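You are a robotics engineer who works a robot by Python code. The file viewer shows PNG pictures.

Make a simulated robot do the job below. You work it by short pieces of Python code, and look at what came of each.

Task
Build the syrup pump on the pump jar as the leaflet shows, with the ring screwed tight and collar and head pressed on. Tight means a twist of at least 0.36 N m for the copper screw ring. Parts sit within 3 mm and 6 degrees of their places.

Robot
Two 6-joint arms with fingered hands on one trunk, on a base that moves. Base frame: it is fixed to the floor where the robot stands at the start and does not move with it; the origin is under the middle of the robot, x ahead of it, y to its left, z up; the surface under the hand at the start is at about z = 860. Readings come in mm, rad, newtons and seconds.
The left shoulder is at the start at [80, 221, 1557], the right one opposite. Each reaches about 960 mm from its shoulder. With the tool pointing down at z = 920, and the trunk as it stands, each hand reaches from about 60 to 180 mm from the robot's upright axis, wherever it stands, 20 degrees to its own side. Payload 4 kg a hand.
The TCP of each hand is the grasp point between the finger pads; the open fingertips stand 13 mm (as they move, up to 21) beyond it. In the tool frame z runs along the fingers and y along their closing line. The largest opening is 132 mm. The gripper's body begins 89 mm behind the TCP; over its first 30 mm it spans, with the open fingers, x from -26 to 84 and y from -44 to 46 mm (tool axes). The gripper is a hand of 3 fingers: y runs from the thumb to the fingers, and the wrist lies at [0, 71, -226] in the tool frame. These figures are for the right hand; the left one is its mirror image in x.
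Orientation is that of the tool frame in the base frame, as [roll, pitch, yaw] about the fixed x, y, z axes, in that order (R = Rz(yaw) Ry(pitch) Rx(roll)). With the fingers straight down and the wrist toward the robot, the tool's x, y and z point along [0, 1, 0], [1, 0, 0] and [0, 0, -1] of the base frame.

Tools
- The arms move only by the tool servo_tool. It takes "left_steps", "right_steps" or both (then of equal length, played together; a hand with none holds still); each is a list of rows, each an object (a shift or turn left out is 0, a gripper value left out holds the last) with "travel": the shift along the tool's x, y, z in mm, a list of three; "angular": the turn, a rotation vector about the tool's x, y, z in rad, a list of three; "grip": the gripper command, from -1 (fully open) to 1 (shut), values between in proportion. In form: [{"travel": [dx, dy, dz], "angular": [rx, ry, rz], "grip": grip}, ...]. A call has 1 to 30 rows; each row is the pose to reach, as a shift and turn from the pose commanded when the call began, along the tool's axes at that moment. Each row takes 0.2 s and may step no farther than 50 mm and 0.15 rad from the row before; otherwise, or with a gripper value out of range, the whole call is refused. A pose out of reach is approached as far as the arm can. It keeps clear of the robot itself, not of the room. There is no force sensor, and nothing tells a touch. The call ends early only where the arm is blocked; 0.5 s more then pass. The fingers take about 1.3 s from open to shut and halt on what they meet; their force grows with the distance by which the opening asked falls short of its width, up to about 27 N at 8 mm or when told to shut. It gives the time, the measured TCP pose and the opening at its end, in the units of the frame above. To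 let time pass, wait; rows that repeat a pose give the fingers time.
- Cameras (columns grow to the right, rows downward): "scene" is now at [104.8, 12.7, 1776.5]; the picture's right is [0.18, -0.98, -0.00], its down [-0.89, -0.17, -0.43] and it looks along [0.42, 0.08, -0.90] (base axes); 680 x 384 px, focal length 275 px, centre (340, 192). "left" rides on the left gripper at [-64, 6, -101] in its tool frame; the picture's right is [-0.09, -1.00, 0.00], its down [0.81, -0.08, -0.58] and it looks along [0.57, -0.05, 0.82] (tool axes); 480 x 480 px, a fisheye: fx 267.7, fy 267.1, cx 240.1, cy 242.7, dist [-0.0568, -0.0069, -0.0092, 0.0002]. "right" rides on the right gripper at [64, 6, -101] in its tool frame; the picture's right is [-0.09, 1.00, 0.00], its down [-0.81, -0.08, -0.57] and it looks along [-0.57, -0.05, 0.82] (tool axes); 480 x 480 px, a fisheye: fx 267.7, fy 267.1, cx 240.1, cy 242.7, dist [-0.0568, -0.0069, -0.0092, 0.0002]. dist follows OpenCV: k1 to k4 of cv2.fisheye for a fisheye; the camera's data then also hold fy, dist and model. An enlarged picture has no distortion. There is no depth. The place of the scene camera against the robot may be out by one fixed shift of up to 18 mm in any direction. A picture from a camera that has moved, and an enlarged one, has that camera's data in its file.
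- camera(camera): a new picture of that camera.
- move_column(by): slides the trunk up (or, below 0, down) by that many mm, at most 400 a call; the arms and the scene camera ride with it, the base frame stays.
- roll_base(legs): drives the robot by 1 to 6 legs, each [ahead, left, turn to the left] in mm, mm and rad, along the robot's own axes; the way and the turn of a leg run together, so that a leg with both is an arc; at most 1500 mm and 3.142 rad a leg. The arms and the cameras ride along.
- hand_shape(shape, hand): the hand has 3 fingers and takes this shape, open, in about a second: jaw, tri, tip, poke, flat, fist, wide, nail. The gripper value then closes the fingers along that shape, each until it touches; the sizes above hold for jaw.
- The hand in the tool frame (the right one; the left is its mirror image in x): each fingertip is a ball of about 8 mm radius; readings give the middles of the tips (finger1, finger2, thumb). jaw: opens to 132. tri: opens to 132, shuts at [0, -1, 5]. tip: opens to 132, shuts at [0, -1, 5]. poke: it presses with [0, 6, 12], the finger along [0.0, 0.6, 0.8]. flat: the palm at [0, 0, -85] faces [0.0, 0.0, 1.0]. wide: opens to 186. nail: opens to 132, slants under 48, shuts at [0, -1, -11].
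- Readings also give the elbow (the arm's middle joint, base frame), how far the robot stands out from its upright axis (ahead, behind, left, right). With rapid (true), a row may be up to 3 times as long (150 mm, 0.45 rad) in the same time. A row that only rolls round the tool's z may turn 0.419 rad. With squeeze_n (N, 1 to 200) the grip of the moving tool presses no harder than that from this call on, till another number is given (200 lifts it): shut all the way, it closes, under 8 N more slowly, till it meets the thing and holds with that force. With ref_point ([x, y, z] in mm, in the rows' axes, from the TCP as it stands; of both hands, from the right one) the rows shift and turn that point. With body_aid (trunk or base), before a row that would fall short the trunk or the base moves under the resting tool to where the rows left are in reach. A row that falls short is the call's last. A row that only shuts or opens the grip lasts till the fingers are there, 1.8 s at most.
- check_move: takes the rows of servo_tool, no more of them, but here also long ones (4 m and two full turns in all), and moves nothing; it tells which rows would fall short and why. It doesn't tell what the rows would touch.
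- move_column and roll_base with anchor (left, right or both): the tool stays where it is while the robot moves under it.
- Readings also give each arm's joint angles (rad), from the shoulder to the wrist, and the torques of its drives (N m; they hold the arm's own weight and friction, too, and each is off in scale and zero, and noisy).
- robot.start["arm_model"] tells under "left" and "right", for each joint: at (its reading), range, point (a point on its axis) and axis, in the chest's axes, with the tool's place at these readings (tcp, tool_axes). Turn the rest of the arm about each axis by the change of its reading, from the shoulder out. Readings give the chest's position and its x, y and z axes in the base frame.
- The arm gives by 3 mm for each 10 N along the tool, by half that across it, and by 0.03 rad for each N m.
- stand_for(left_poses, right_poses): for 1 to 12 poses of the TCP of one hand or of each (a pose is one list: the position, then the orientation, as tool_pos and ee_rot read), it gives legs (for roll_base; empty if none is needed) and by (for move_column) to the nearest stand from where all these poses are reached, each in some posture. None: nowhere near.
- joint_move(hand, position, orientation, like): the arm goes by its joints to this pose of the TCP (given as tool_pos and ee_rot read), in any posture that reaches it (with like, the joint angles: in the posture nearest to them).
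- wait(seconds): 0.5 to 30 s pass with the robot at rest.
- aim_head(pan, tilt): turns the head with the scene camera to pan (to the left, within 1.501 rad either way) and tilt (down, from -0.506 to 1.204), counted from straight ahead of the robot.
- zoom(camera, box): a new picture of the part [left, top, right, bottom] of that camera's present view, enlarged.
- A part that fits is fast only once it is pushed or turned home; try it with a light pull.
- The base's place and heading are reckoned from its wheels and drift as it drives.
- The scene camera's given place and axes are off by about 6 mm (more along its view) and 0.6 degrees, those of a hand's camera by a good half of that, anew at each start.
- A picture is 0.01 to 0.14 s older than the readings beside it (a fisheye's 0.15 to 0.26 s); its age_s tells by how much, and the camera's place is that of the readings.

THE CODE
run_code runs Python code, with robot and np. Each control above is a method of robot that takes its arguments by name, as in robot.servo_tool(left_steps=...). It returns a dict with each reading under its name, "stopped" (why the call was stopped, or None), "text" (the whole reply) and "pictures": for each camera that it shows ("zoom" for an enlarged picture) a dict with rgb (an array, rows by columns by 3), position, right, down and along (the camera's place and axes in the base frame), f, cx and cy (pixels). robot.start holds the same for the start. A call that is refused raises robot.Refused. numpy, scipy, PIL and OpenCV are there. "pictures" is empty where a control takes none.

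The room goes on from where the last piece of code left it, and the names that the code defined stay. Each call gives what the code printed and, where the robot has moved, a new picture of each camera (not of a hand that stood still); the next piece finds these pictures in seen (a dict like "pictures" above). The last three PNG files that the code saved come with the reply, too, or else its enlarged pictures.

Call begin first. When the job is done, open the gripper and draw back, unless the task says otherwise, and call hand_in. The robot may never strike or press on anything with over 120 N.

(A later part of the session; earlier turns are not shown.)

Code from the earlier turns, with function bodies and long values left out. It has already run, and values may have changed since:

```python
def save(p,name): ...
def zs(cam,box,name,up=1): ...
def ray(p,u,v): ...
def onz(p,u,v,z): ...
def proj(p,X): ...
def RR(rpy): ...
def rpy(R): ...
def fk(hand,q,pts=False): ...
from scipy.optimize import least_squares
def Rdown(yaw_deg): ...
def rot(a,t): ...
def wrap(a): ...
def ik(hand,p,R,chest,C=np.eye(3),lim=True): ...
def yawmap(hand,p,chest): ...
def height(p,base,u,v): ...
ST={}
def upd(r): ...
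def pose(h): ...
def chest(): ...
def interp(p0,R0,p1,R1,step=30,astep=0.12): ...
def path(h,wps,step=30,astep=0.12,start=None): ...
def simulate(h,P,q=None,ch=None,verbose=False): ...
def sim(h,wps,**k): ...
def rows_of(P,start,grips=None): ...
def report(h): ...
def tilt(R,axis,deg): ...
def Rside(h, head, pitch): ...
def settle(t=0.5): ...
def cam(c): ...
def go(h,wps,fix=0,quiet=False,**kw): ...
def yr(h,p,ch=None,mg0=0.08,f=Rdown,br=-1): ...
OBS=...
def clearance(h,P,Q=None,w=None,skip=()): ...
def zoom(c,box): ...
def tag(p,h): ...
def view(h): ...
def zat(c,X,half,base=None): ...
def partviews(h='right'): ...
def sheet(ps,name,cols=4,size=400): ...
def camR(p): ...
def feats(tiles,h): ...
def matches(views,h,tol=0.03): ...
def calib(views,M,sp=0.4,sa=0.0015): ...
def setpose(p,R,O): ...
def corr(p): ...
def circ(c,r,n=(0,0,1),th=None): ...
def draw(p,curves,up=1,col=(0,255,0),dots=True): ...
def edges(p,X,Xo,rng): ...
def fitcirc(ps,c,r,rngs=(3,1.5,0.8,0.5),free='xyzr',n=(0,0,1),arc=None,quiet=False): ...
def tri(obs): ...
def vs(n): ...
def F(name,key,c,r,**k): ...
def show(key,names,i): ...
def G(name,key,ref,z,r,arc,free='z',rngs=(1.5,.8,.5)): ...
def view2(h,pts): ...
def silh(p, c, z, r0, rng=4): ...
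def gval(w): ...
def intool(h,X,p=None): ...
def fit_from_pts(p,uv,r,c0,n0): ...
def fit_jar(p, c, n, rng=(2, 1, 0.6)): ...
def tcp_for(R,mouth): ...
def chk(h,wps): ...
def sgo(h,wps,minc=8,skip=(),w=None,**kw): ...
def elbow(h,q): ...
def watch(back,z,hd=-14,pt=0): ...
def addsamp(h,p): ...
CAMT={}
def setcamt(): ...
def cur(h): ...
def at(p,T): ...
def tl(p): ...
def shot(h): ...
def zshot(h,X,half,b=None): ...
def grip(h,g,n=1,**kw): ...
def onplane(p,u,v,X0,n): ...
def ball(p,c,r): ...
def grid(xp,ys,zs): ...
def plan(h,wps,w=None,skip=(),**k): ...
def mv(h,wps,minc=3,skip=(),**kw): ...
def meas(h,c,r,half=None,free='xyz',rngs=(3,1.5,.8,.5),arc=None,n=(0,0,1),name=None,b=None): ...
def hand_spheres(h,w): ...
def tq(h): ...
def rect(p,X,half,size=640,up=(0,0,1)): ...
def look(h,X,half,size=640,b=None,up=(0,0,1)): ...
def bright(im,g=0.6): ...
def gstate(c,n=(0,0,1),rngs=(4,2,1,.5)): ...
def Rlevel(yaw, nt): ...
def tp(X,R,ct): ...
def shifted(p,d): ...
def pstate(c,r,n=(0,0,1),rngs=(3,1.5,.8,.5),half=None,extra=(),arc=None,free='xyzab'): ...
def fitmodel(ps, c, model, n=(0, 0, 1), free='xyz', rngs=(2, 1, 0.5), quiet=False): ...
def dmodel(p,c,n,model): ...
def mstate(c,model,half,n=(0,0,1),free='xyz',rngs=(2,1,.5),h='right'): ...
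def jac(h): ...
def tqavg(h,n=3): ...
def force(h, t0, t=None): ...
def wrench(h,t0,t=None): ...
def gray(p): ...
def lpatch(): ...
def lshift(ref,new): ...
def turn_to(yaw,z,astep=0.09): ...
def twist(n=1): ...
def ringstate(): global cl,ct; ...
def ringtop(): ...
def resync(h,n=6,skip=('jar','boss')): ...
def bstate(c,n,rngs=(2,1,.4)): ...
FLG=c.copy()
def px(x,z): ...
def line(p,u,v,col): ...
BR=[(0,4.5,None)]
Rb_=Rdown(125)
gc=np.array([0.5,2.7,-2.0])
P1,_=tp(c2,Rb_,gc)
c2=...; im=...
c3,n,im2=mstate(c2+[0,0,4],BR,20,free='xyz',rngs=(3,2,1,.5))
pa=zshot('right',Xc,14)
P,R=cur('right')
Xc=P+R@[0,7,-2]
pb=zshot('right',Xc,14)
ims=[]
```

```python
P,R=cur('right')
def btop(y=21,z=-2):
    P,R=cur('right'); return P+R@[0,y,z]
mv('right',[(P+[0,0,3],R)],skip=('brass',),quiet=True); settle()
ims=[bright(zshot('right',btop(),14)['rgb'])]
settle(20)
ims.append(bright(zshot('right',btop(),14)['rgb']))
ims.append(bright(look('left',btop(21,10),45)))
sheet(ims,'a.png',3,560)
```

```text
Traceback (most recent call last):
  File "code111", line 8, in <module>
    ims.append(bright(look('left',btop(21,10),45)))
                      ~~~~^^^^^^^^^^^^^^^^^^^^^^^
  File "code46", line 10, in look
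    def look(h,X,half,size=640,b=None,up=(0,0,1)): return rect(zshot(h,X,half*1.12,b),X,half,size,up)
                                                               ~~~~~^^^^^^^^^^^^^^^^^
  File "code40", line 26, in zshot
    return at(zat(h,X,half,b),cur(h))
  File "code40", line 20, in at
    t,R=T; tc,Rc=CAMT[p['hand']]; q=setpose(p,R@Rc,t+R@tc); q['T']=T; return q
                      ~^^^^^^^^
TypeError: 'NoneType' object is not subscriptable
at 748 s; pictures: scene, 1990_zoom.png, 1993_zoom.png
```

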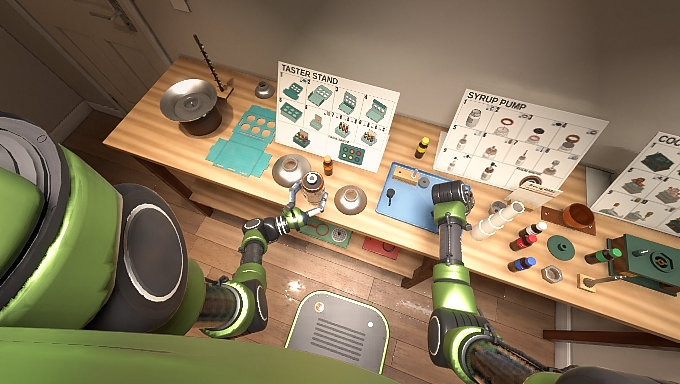

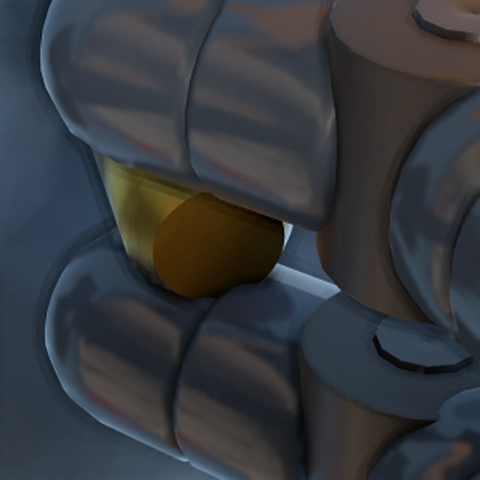

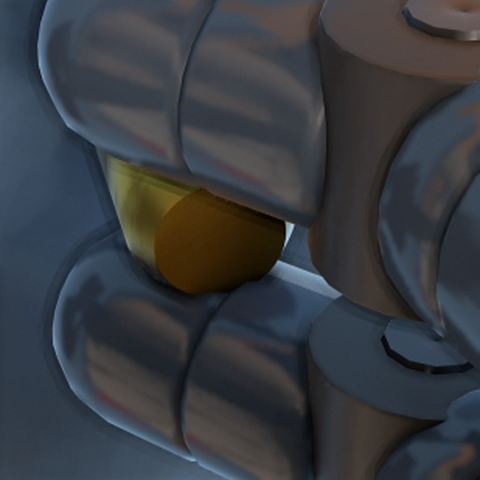

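```python
P,R=cur('right')
mv('right',[(P+[0,0,-1.5],R)],skip=('brass',),quiet=True)
ims=[]
for sq in (6,10,15,22):
    grip('right',1,n=1,squeeze_n=sq); settle(); print(sq,ST['right_fingertips']); ims.append(bright(zshot('right',btop(9,0),18)['rgb']))
    if sq==10: ft10=np.array(ST['right_fingertips'])
sheet(ims,'a.png',2,560)
```

```text
6 [[12.0, 3.9, 5.1], [-11.9, 3.6, 4.9], [0.2, -6.5, 2.8]]
10 [[12.0, 2.3, 5.0], [-12.5, 1.5, 4.2], [-0.2, -4.4, 3.6]]
15 [[11.8, 1.8, 3.9], [-11.8, 1.0, 3.9], [-0.9, -2.7, 1.8]]
22 [[12.4, 1.4, 4.3], [-12.1, -0.3, 3.3], [-0.1, -0.4, 0.8]]
at 755 s; pictures: scene, right, a.png
```

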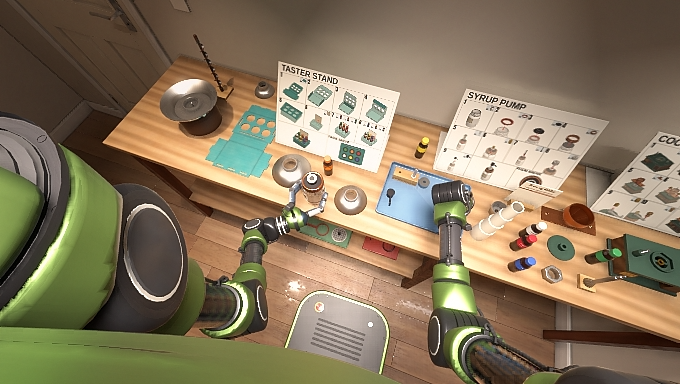

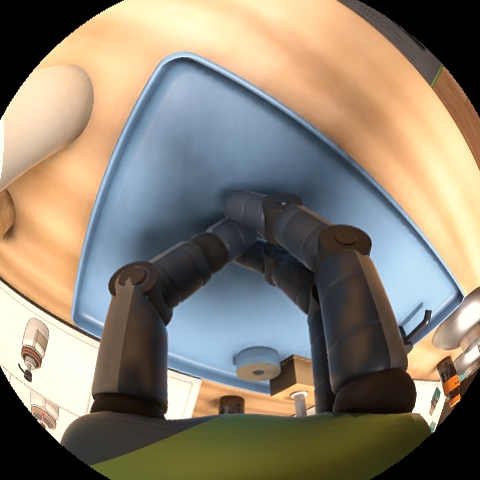

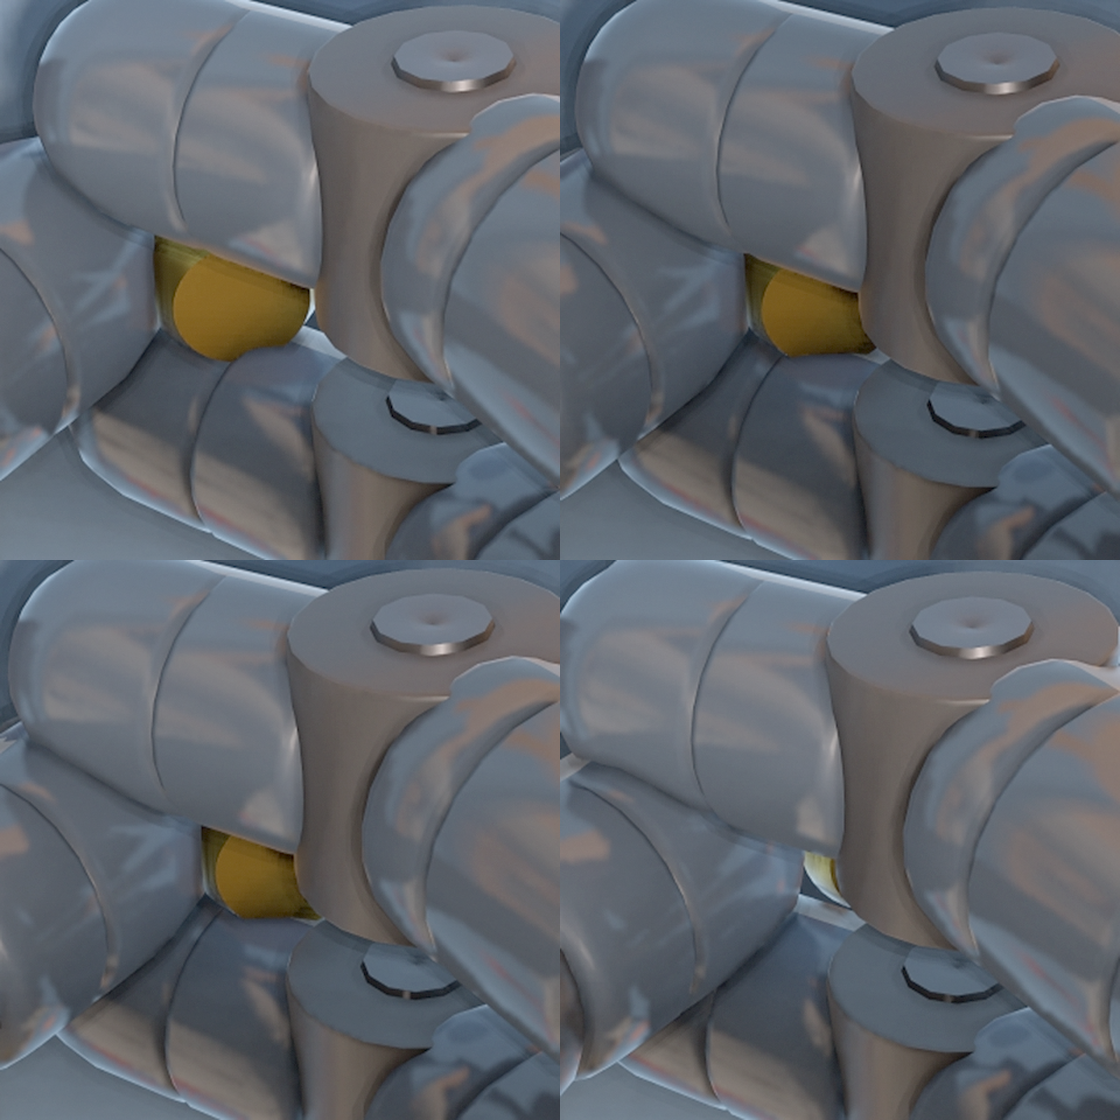

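```python
P,R=cur('right'); Xb=btop(15,0)
mv('right',[(P+[0,0,12]+R@[0,-2,0],R),(P+[0,0,35]+R@[0,-2,0],R)],skip=('brass',),quiet=True)
grip('right',gval(24),n=2,squeeze_n=8); settle()
p=zshot('right',Xb,35)
sheet([bright(p['rgb'])],'a.png',1,640)
```

```text
at 758 s; pictures: scene, right, a.png
```

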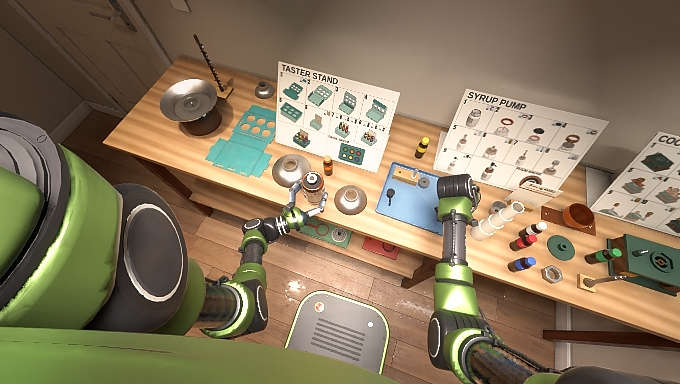

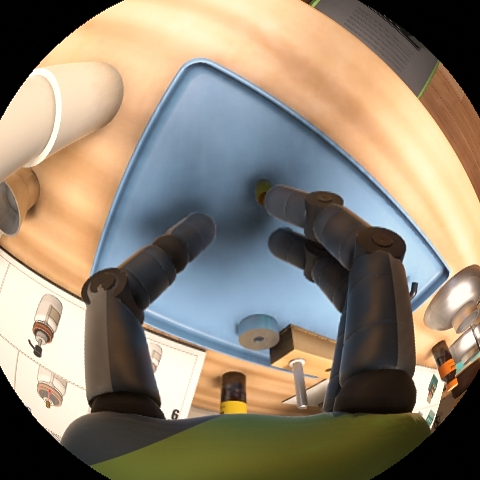

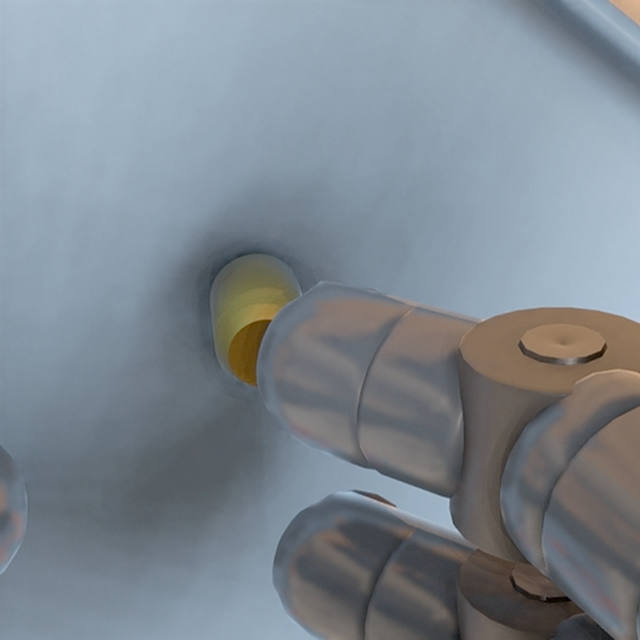

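```python
X0=onz(p,265*.75,352*.75,885.6); print(X0)
Rb_=Rdown(125); gc=np.array([5.8,0.0,-2.2])
P1,_=tp(X0,Rb_,gc)
mv('right',[(P1+[0,0,28],Rb_)],skip=('brass',),quiet=True); settle()
c2,n,im=mstate(X0,BR,20,free='xy',rngs=(3,2,1,.5))
mv('right',[(tp(c2,Rb_,gc)[0]+[0,0,5],Rb_)],skip=('brass',),quiet=True); settle()
c2,n,im=mstate(c2,BR,20,free='xyz',rngs=(3,2,1,.5))
mv('right',[tp(c2,Rb_,gc)],skip=('brass',),quiet=True); settle()
c2,n,im=mstate(c2,BR,20,free='xyz',rngs=(2,1,.5))
sheet([im],'a.png',1,640)
```

```text
[ 439.92 -218.87  885.6 ]
fit [ 440.59 -218.49  885.6 ] tilt [0. 0.] med 0.01 118
  in tool [ 5.03 -0.07 25.8 ] [ 0.  0. -1.] w 23.8
fit [ 441.1  -217.66  885.68] tilt [0. 0.] med 0.01 118
  in tool [4.9  0.38 2.72] [ 0.  0. -1.] w 23.8
fit [ 440.58 -217.83  886.09] tilt [0. 0.] med 0.01 118
  in tool [ 6.33  0.16 -2.6 ] [ 0.  0. -1.] w 23.8
at 764 s; pictures: scene, right, a.png
```

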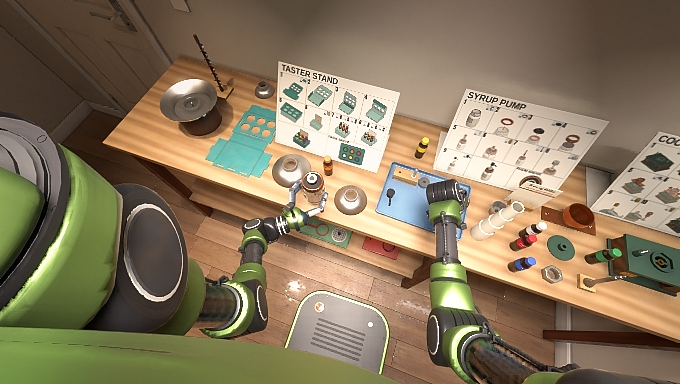

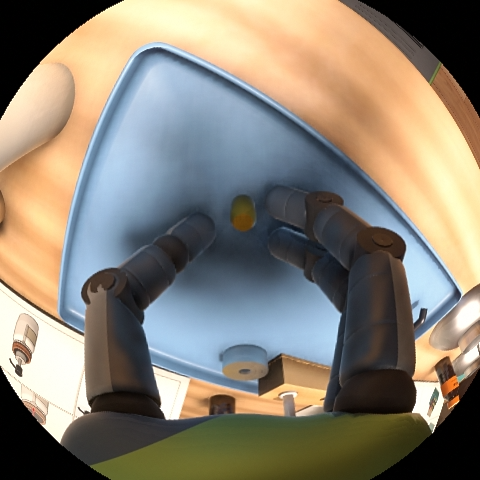

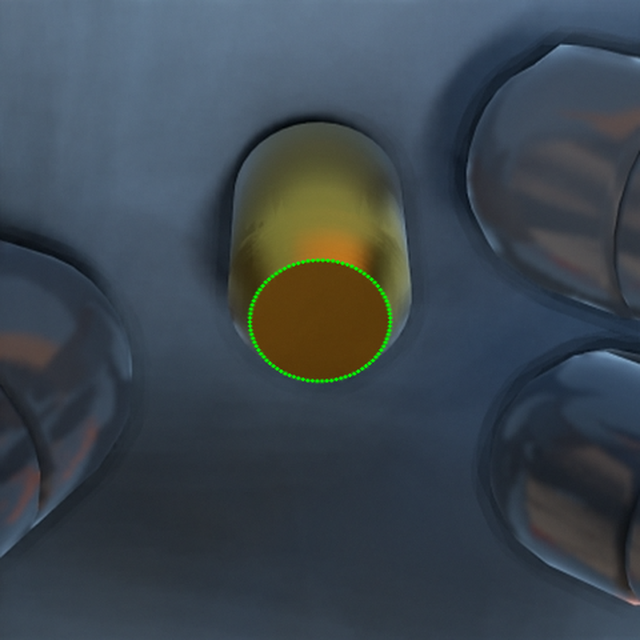

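```python
P,R=cur('right')
mv('right',[(P+R@[0.9,0,0],R)],skip=('brass',),quiet=True)
c2,n,im=mstate(c2,BR,20,free='xyz',rngs=(2,1,.5))
grip('right',1,n=1,squeeze_n=4); grip('right',1,n=1,squeeze_n=6); settle()
print(ST['right_fingertips'],ST['right_gripper_width'])
P,R=cur('right'); mv('right',[(P+[0,0,4],R)],skip=('brass',),quiet=True); settle(0.5)
c3,n,im2=mstate(c2+[0,0,4],BR,20,free='xyz',rngs=(3,2,1,.5))
settle(10)
c3,n,im3=mstate(c3,BR,20,free='xyz',rngs=(3,2,1,.5))
print(ST['right_fingertips'],ST['right_gripper_width'])
sheet([bright(np.array(i)) for i in (im,im2,im3)],'a.png',3,560)
```

```text
fit [ 441.01 -217.94  885.58] tilt [0. 0.] med 0.01 117
  in tool [ 5.14 -0.18 -2.09] [ 0.  0. -1.] w 23.8
[[10.9, 11.6, 5.4], [-12.7, 2.9, 3.5], [0.3, -9.0, 3.5]] 0.8
fit [ 439.24 -216.92  891.21] tilt [0. 0.] med 0.08 108
  in tool [ 6.    1.67 -3.73] [ 0.  0. -1.] w 0.7
fit [ 440.8  -217.58  889.85] tilt [0. 0.] med 0.04 114
  in tool [ 5.11  0.24 -2.37] [ 0.  0. -1.] w 0.0
[[12.7, 10.4, 6.0], [-12.7, 2.9, 3.5], [0.3, -11.0, 4.7]] 0.0
at 779 s; pictures: scene, right, a.png
```

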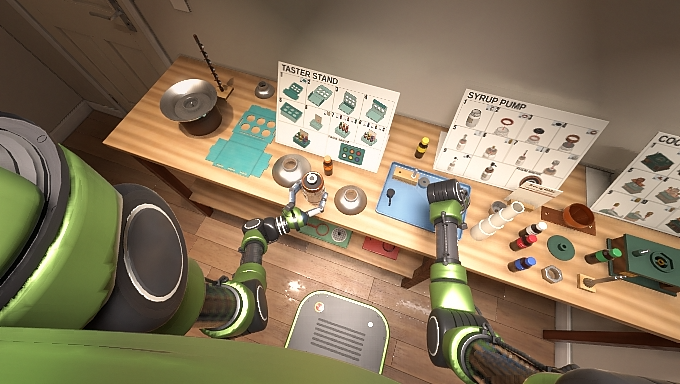

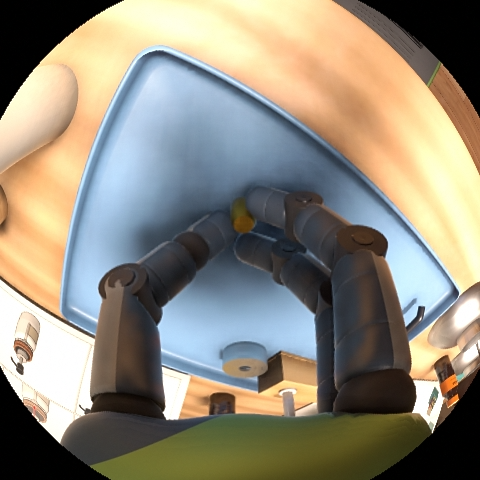

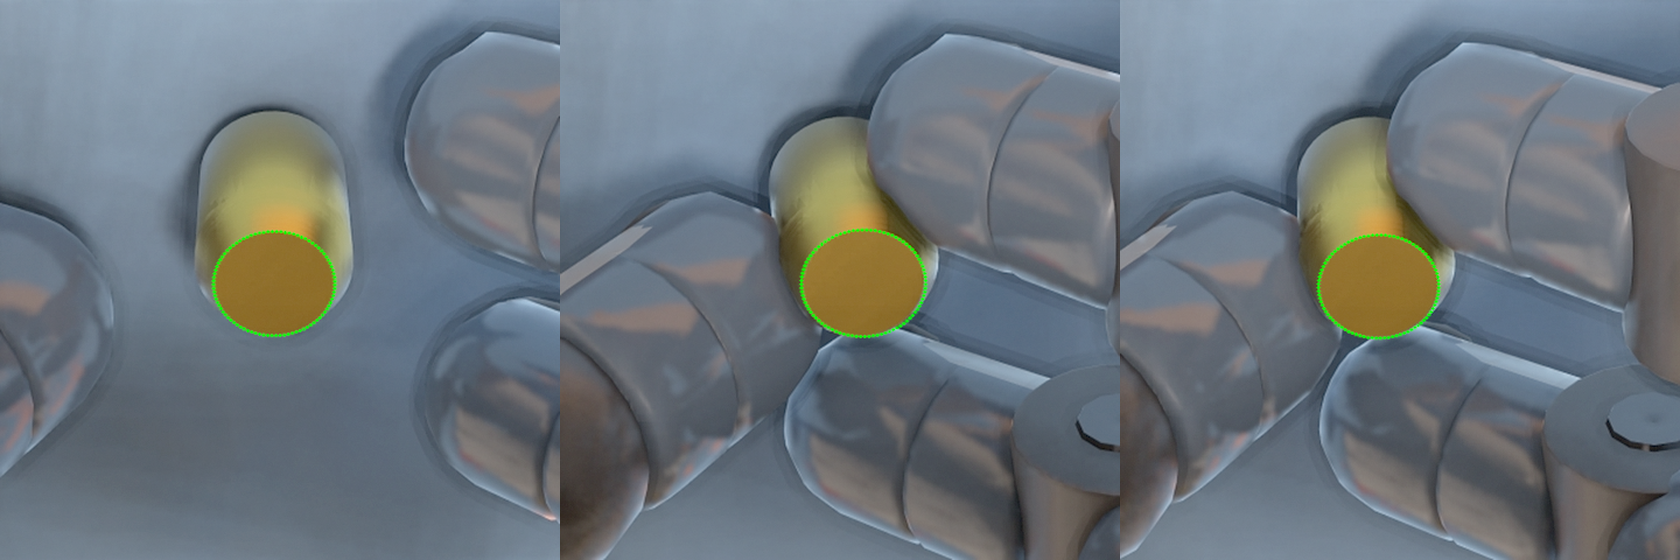

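```python
OBS.pop('brass',None)
P,R=cur('right'); Rj=Rdown(170); bt_=np.array([5.3,-0.8,19.7])
Ph,_=tp([FLG[0],FLG[1],1009],Rj,bt_)
mv('right',[(P+[0,0,70],R),(np.array([420.,-20,1055]),Rdown(145)),(Ph+[0,0,25],Rj),(Ph,Rj)],skip=('jar','boss'),step=22,quiet=True); settle()
T=cur('right')
c3,n,im=mstate(T[0]+T[1]@[5.1,0.2,-2.3],BR,24,free='xyz',rngs=(3,2,1,.5))
pR=zshot('right',[FLG[0],FLG[1],1008],26); pL=zshot('left',[FLG[0],FLG[1],1008],24)
sheet([bright(np.array(im)),bright(pR['rgb']),bright(rect(pL,[FLG[0],FLG[1],1008],22,640,(0,0,1)))],'a.png',3,600)
```

```text
fit [ 399.04  224.59 1031.37] tilt [0. 0.] med 0.03 114
  in tool [ 5.08  0.56 -2.67] [ 0.  0. -1.] w 0.0
Traceback (most recent call last):
  File "code116", line 8, in <module>
    sheet([bright(np.array(im)),bright(pR['rgb']),bright(rect(pL,[FLG[0],FLG[1],1008],22,640,(0,0,1)))],'a.png',3,600)
                                                  ~~~~~~^^^^^^^^^^^^^^^^^^^^^^^^^^^^^^^^^^^^^^^^^^^^^^
  File "code46", line 11, in bright
    def bright(im,g=0.6): return (255*(im/255.)**g).astype(np.uint8)
                                       ~~^~~~~
TypeError: unsupported operand type(s) for /: 'dict' and 'float'
at 786 s; pictures: scene, right, 2067_zoom.png, 2069_zoom.png, 2071_zoom.png
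```

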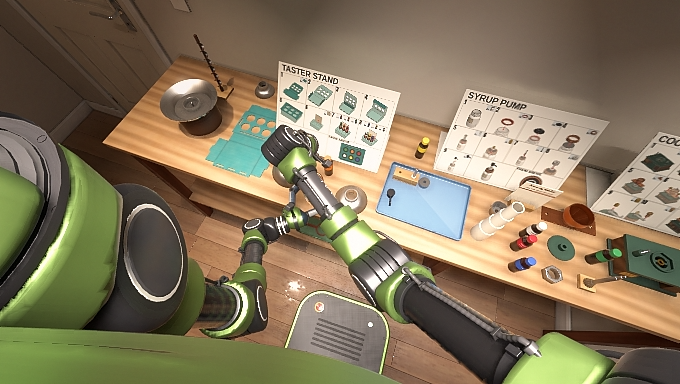

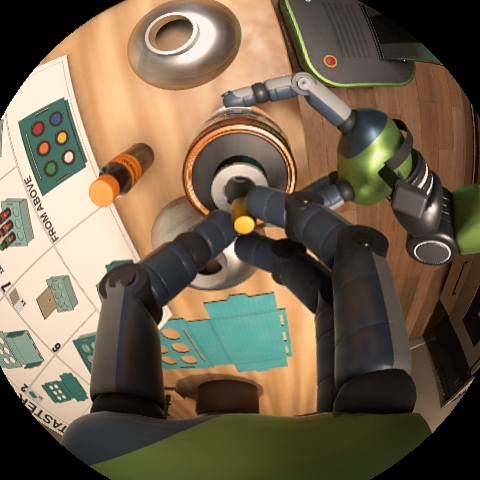

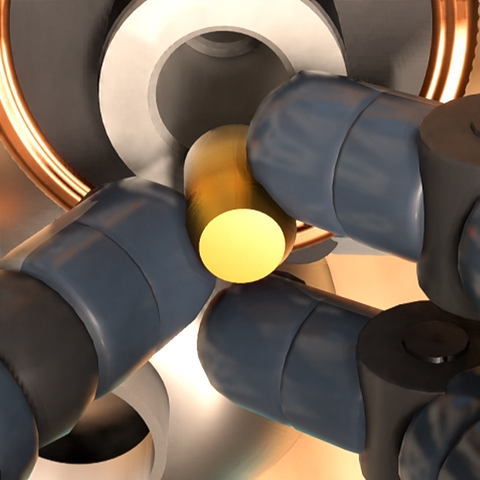

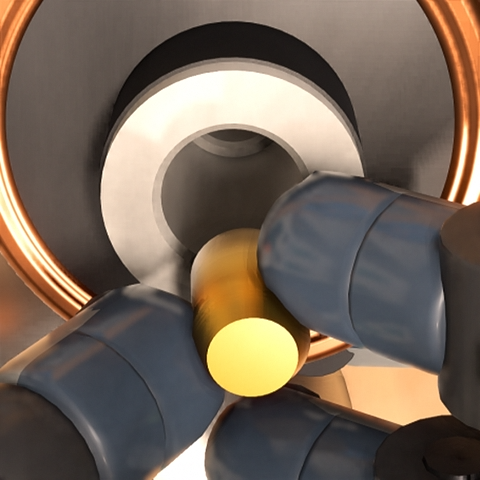

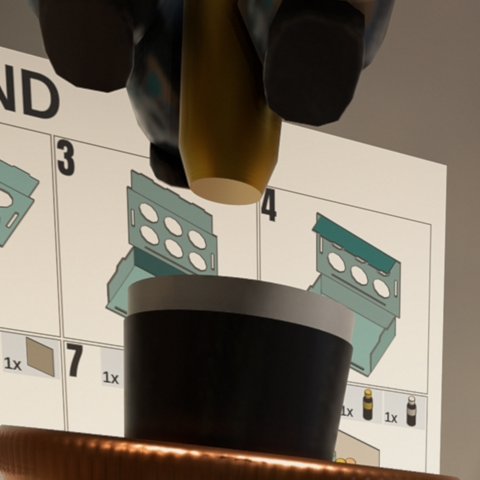

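```python
FLM=[(0,15.67,(-75,75)),(0,9.6,(-60,60))]
cf,_=fitmodel([pR],FLG,FLM,free='xyz'); 
cfl,_=fitmodel([pL],FLG-[0,1,1],[(0,15.67,(-70,70)),(-3.04,15.67,(-70,70))],free='xy',rngs=(3,2,1,.5))
cfl2,_=fitmodel([pL],cfl,[(0,15.67,(-78,78)),(-3.04,15.67,(-78,78))],free='xyz',rngs=(1,.5))
b0=onplane if False else None
d_=ray(pL,226,190); o=pL['position']; B0=o+d_*((FLG[0]-o[0])/d_[0]); print(B0)
cb,_=fitmodel([pL],B0,[(0,4.5,None)],free='yz',rngs=(1.5,1,.5))
# foot as the right camera sees it: the ring at the start of the lower taper
cr_,_=fitmodel([pR],c3-[0,0,18],[(0,6,(-80,20))],free='xy',rngs=(2,1,.5))
sheet([dmodel(pR,cf,np.array([0,0,1.]),FLM),draw(pR,[circ(cr_,6),circ(c3,4.5)]),draw(pL,[circ(cb,4.5),circ(cfl2,15.67)])],'a.png',3,600)
print('left: foot-flange',cb-cfl2,' right: top-flange',c3-cf,'low-flange',cr_-cf)
```

```text
fit [ 399.96  220.36 1005.24] tilt [0. 0.] med 0.16 70
fit [407.12 220.52 999.51] tilt [0. 0.] med 0.07 33
fit [396.92 223.01 997.77] tilt [0. 0.] med 0.01 46
[ 400.34  225.45 1011.84]
fit [ 400.34  225.43 1011.63] tilt [0. 0.] med 0.15 86
fit [ 397.75  225.45 1013.37] tilt [0. 0.] med 0.06 10
left: foot-flange [ 3.42  2.42 13.87]  right: top-flange [-0.93  4.23 26.13] low-flange [-2.22  5.09  8.13]
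at 786 s; pictures: a.png
```

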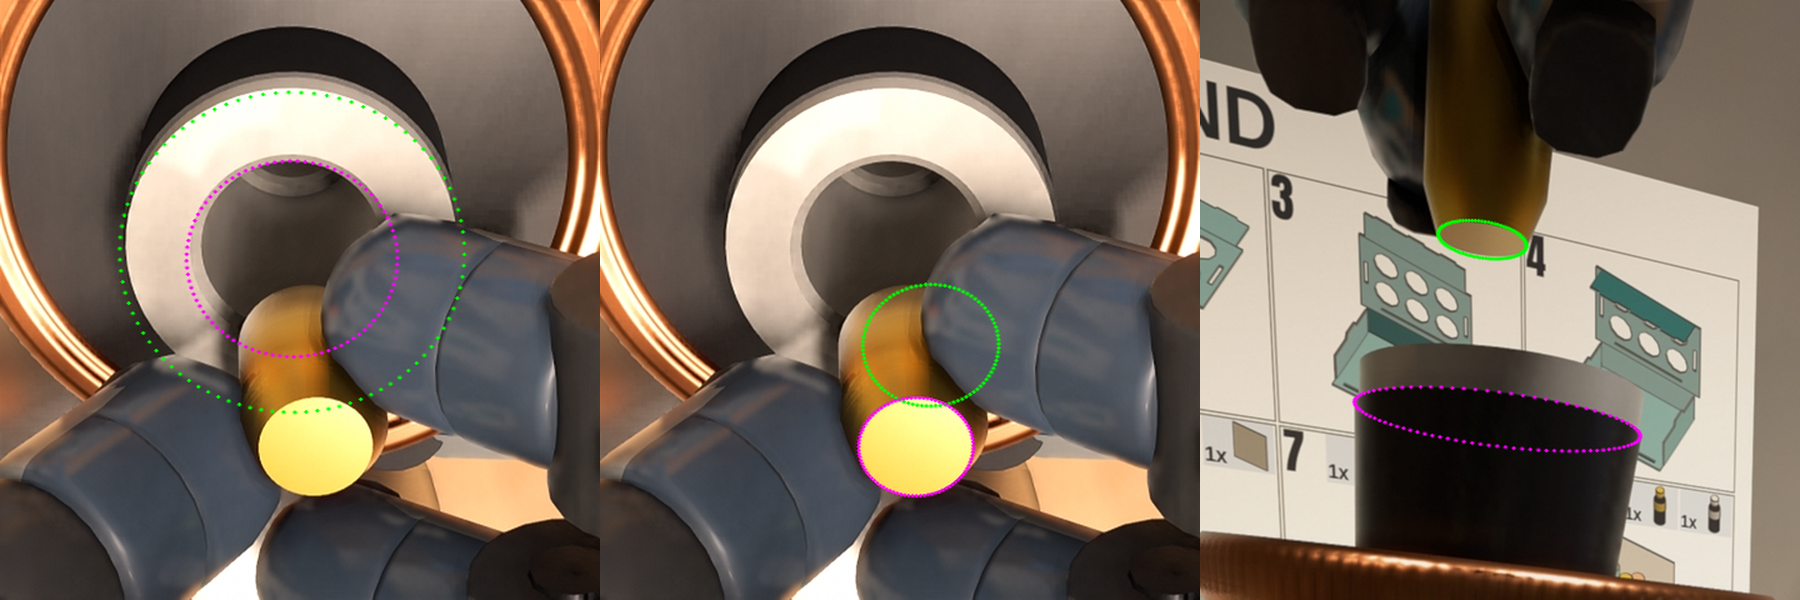

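```python
def ptfit(p,uvs,c,r,free='xy',n=(0,0,1)):
    # circle(s) through picked pixels; uvs: list of (u,v) or (u,v,dz,r)
    c=np.array(c,float); idx=[i for i,k in enumerate('xyz') if k in free]
    def f(y):
        z=c.copy(); z[idx]=y; out=[]
        for q in uvs:
            dz_,r_=(q[2],q[3]) if len(q)>2 else (0,r)
            X=onz(p,q[0],q[1],z[2]+dz_); out.append(np.linalg.norm(X[:2]-z[:2])-r_)
        return out
    s=least_squares(f,c[idx]); c[idx]=s.x; print('ptfit',c,np.round(s.fun,2)); return c
cf=ptfit(pR,[(100,200),(230,70),(140,104),(330,112),(152,200,0,9.6),(230,124,0,9.6)],FLG,15.67)
cf,_=fitmodel([pR],cf,[(0,15.67,(-100,60)),(0,9.6,(-100,40))],free='xyz',rngs=(.5,.3))
cl_=ptfit(pR,[(192,270),(205,240),(235,228),(255,231)],c3-[0,0,18],6)
def lat(p,u,v,X):
    # signed sideways offset of the pixel's ray from the upright axis through X (+ = to the left as seen), and its height there
    d=ray(p,u,v); o=p['position']; h_=d[:2]/np.linalg.norm(d[:2]); v_=np.array(X[:2])-o[:2]
    s=(v_@h_)/np.linalg.norm(d[:2]); return round(float(v_[0]*h_[1]-v_[1]*h_[0]),2), round(float(o[2]+s*d[2]),1)
print([lat(pL,u,v,FLG) for u,v in ((128,295),(354,320),(179,130),(281,135),(182,10))])
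print('top',c3-cf,'low',cl_-cf)
sheet([dmodel(pR,cf,np.array([0,0,1.]),[(0,15.67,None),(0,9.6,None)]),draw(pR,[circ(cl_,6),circ(c3,4.5)])],'a.png',2,600)
```

```text
ptfit [ 400.4   221.48 1000.51] [-0.07  0.06  0.11 -0.16 -0.11 -0.02]
fit [400.45 221.79 999.59] tilt [0. 0.] med 0.01 76
ptfit [ 399.99  224.91 1013.37] [-0.22  0.23  0.08 -0.22]
[(13.57, 1000.9), (-17.63, 1001.1), (7.48, 1016.0), (-4.94, 1016.9), (7.62, 1024.5)]
top [-1.41  2.79 31.78] low [-0.46  3.11 13.78]
at 786 s; pictures: a.png
```

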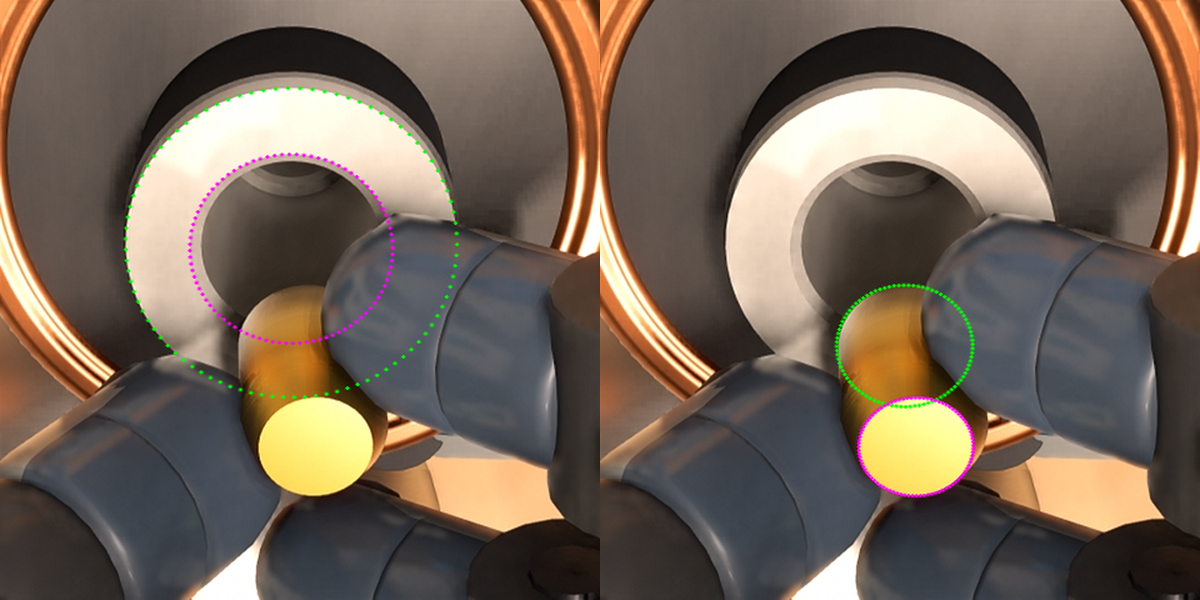

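```python
P,R=cur('right'); Pq=P+[0.5,-3.1,0]
mv('right',[(Pq+[0,0,-4],R),(Pq+[0,0,-8],R)],skip=('jar','boss'),quiet=True); settle()
Xv=[cf[0],cf[1],1006]
pR=zshot('right',Xv,24); pL=zshot('left',Xv,22)
T=cur('right')
cf2,_=fitmodel([pR],cf,[(0,15.67,(-90,50)),(0,9.6,(-80,30))],free='xy',rngs=(.8,.5,.3))
c3,_=fitmodel([pR],T[0]+T[1]@[5.1,0.56,-2.67],BR,free='xy',rngs=(2,1,.5))
print('top-flange',c3-cf2)
sheet([dmodel(pR,cf2,np.array([0,0,1.]),[(0,15.67,None),(0,9.6,None)]),bright(pL['rgb'])],'a.png',2,720)
```

```text
fit [399.76 222.33 999.59] tilt [0. 0.] med 0.01 55
fit [ 399.53  221.53 1023.37] tilt [0. 0.] med 0.03 110
top-flange [-0.23 -0.8  23.78]
at 788 s; pictures: scene, right, a.png
```

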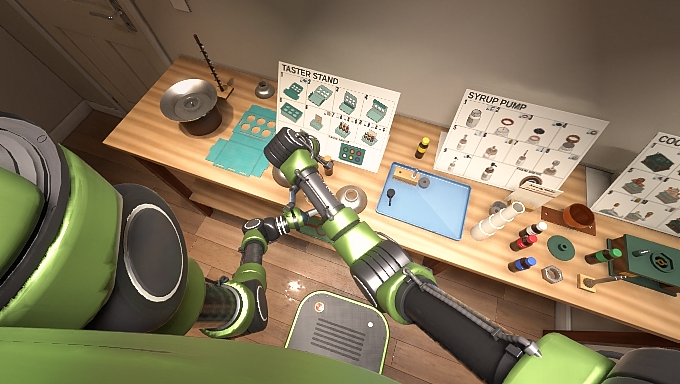

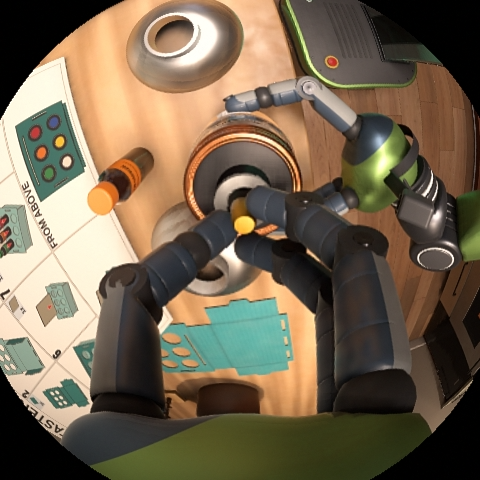

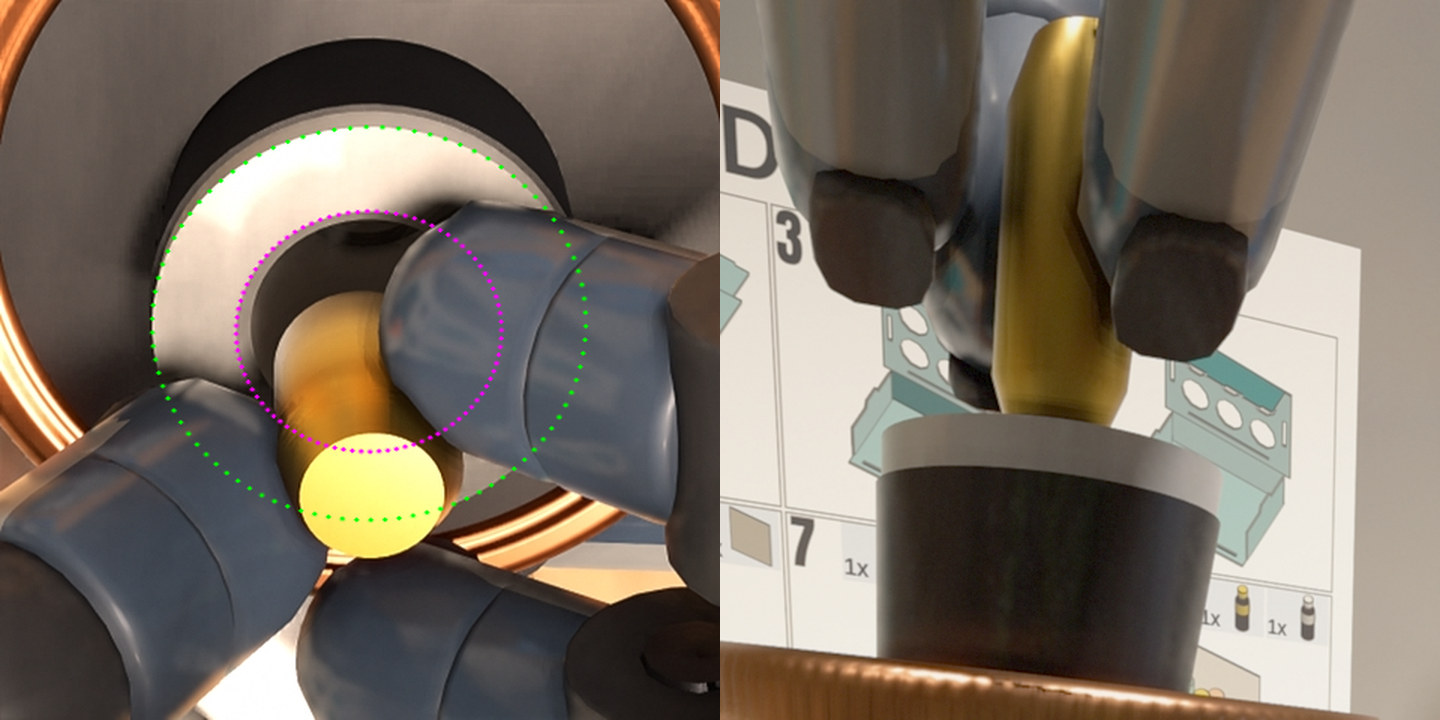

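```python
P,R=cur('right'); t0=tq('right')
for dz_ in (2.5,4,5.2):
    mv('right',[(P+[0,0.3,-dz_],R)],skip=('jar','boss'),quiet=True); F_=force('right',t0); print(dz_,F_)
    if F_[2]>3.5: break
ims=[bright(zshot('left',Xv,22)['rgb'])]
grip('right',gval(8),n=2); grip('right',gval(22),n=2); settle()
ims.append(bright(zshot('left',Xv,22)['rgb'])); ims.append(bright(zshot('right',Xv,24)['rgb']))
sheet(ims,'a.png',3,560)
```

```text
2.5 [ 0.5   0.37 -1.51]
4 [ 0.48 -0.1  -0.6 ]
5.2 [-0.43 -0.02  1.22]
at 794 s; pictures: scene, right, a.png
```

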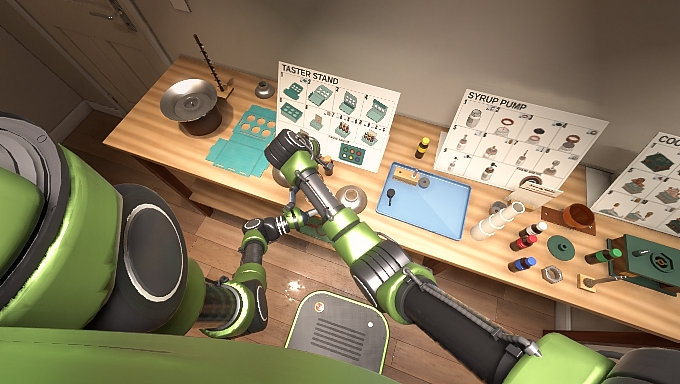

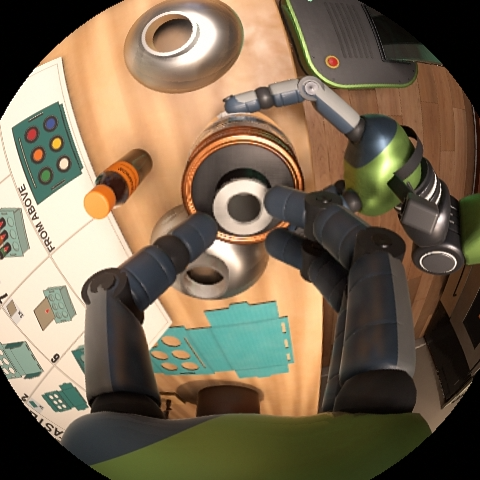

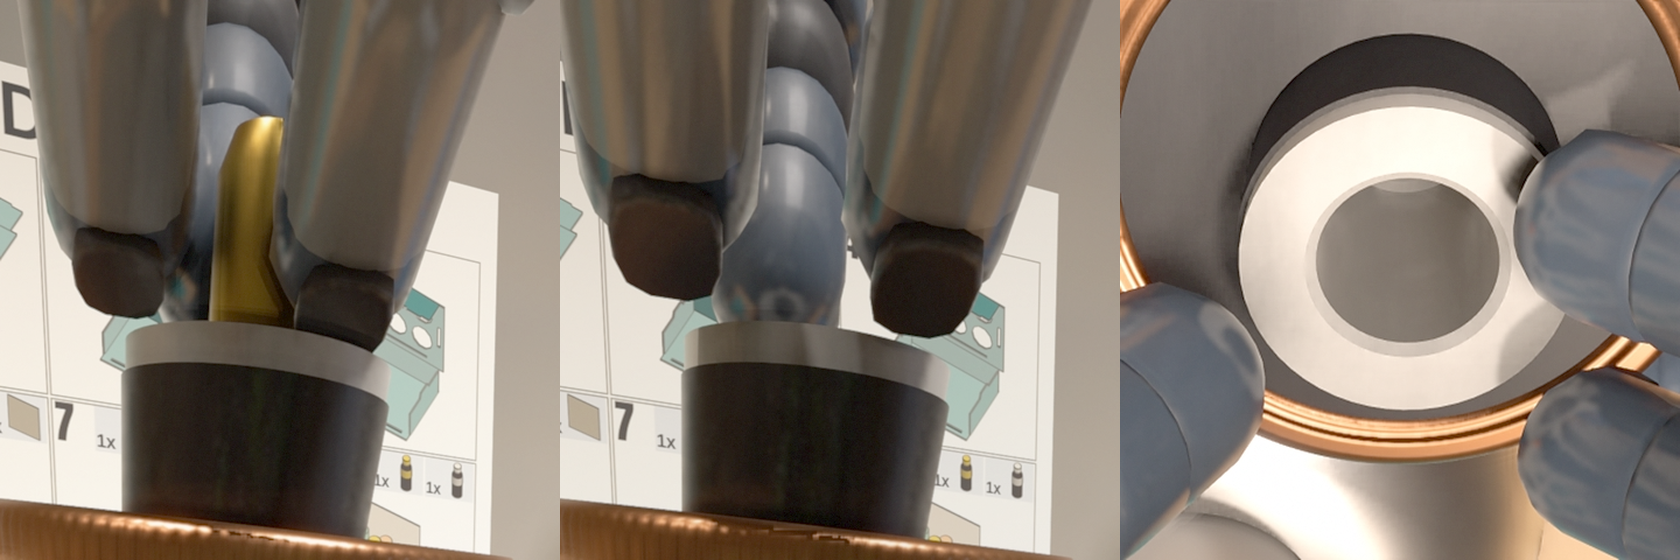

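```python
P,R=cur('right'); tc=CAMT['right'][0]
Pv=np.array([400,222,1030])-R@[tc[0],tc[1],0]
mv('right',[(P+[0,0,20],R),(Pv,R)],skip=('jar','boss'),quiet=True); settle()
pa=zshot('right',[400,222,985],14)
mv('right',[(Pv+R@[-14,0,0],R)],skip=('jar','boss'),quiet=True); settle()
pb=zshot('right',[400,222,985],14)
sheet([bright(pa['rgb']),bright(pb['rgb'])],'a.png',2,640)
```

```text
at 798 s; pictures: scene, right, a.png
```

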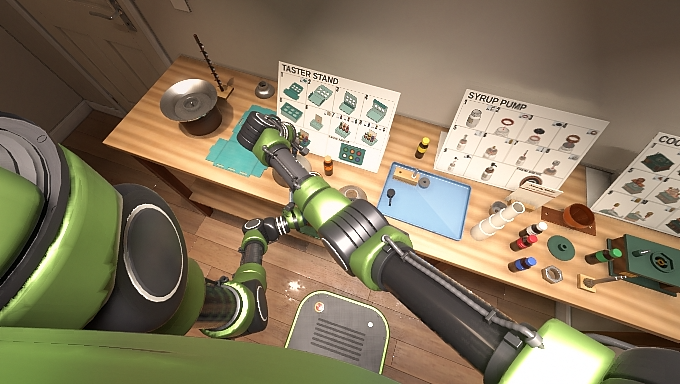

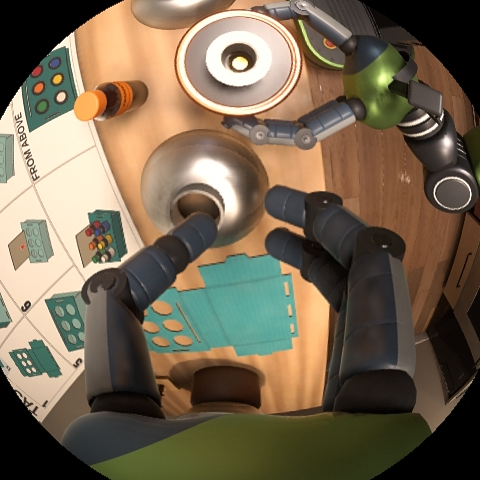

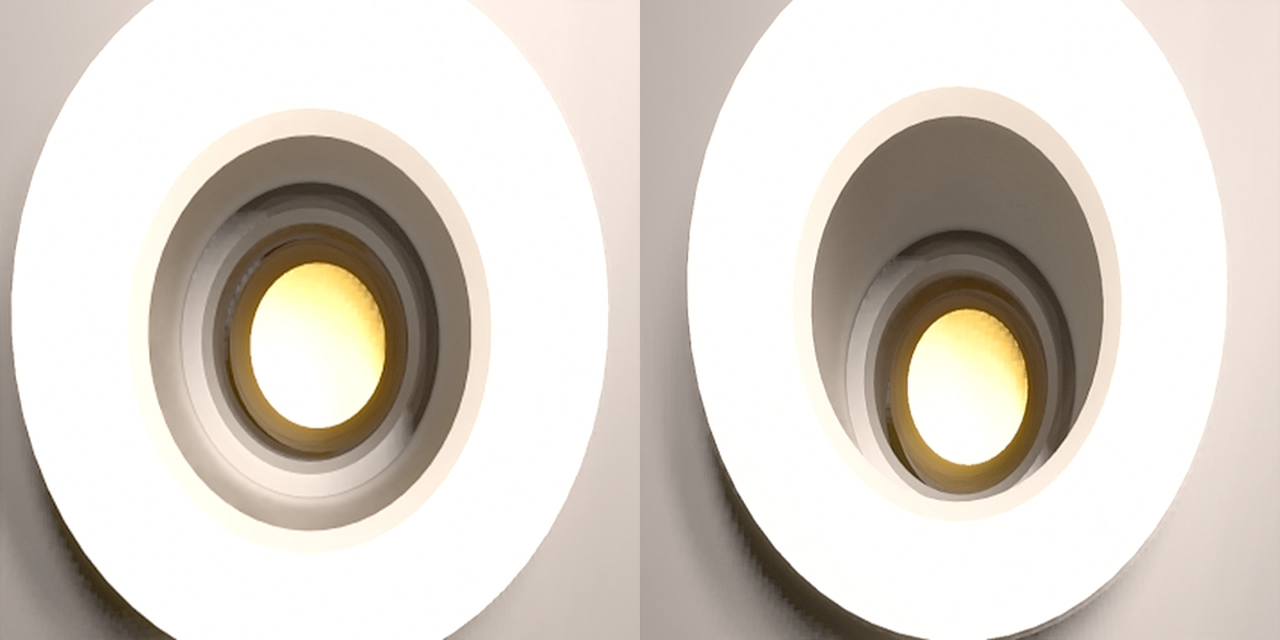

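```python
for p_ in (pa,pb):
    cfl,_=fitmodel([p_],[400,222,1000.3],[(0,15.67,None),(0,9.6,None),(-1.1,8.5,None)],free='xyz',rngs=(1,.5,.3))
X1=onz(pa,318*.75,346*.75,965)
x_=fitcirc([pa],X1,4.5,free='xyz',rngs=(1,.5,.3))
X2=onz(pa,311*.75,338*.75,968); x_=fitcirc([pa],X2,8.5,free='xyz',rngs=(.6,.4,.3))
print(tri([pa,pb],[(318*.75,346*.75),(328*.75,387*.75)]) if True else '')
```

```text
fit [ 400.38  221.47 1001.46] tilt [0. 0.] med 0.05 279
fit [ 399.94  221.55 1001.54] tilt [0. 0.] med 0.04 302
circle [400.03 221.75 965.99   4.5 ] tilt [0. 0.] med 0.01 112
circle [400.45 221.51 967.49   8.5 ] tilt [0. 0.] med 0.01 112
Traceback (most recent call last):
  File "code122", line 6, in <module>
    print(tri([pa,pb],[(318*.75,346*.75),(328*.75,387*.75)]) if True else '')
          ~~~^^^^^^^^^^^^^^^^^^^^^^^^^^^^^^^^^^^^^^^^^^^^^^^
TypeError: tri() takes 1 positional argument but 2 were given
at 798 s; pictures: none, as the robot has not moved
```

```python
PLX=np.array([568.6,-96.4,948.])
print(yr('right',[568.6,-96.4,950]),yr('right',[568.6,-96.4,1020]))
P,R=cur('right')
mv('right',[(P+[0,0,35],R),(np.array([430.,60,1060]),Rdown(150)),(np.array([500.,-96,985]),Rdown(95)),(np.array([490.,-110,930]),Rdown(95))],skip=('jar','boss'),quiet=True); settle()
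pa=zshot('right',[568.6,-105,905],60)
mv('right',[(np.array([500.,-96,985]),Rdown(110)),(np.array([568.,-96,985]),Rdown(135))],quiet=True); settle()
pb=zshot('right',[568.6,-105,905],60)
sheet([rect(pa,[568.6,-105,905],52,640,(0,0,1)),rect(pb,[568.6,-105,905],52,640,(0,0,1))],'a.png',2,720)
```

```text
[[75, 180], [205, 310]] [[75, 180], [205, 310]]
at 807 s; pictures: scene, right, a.png
```

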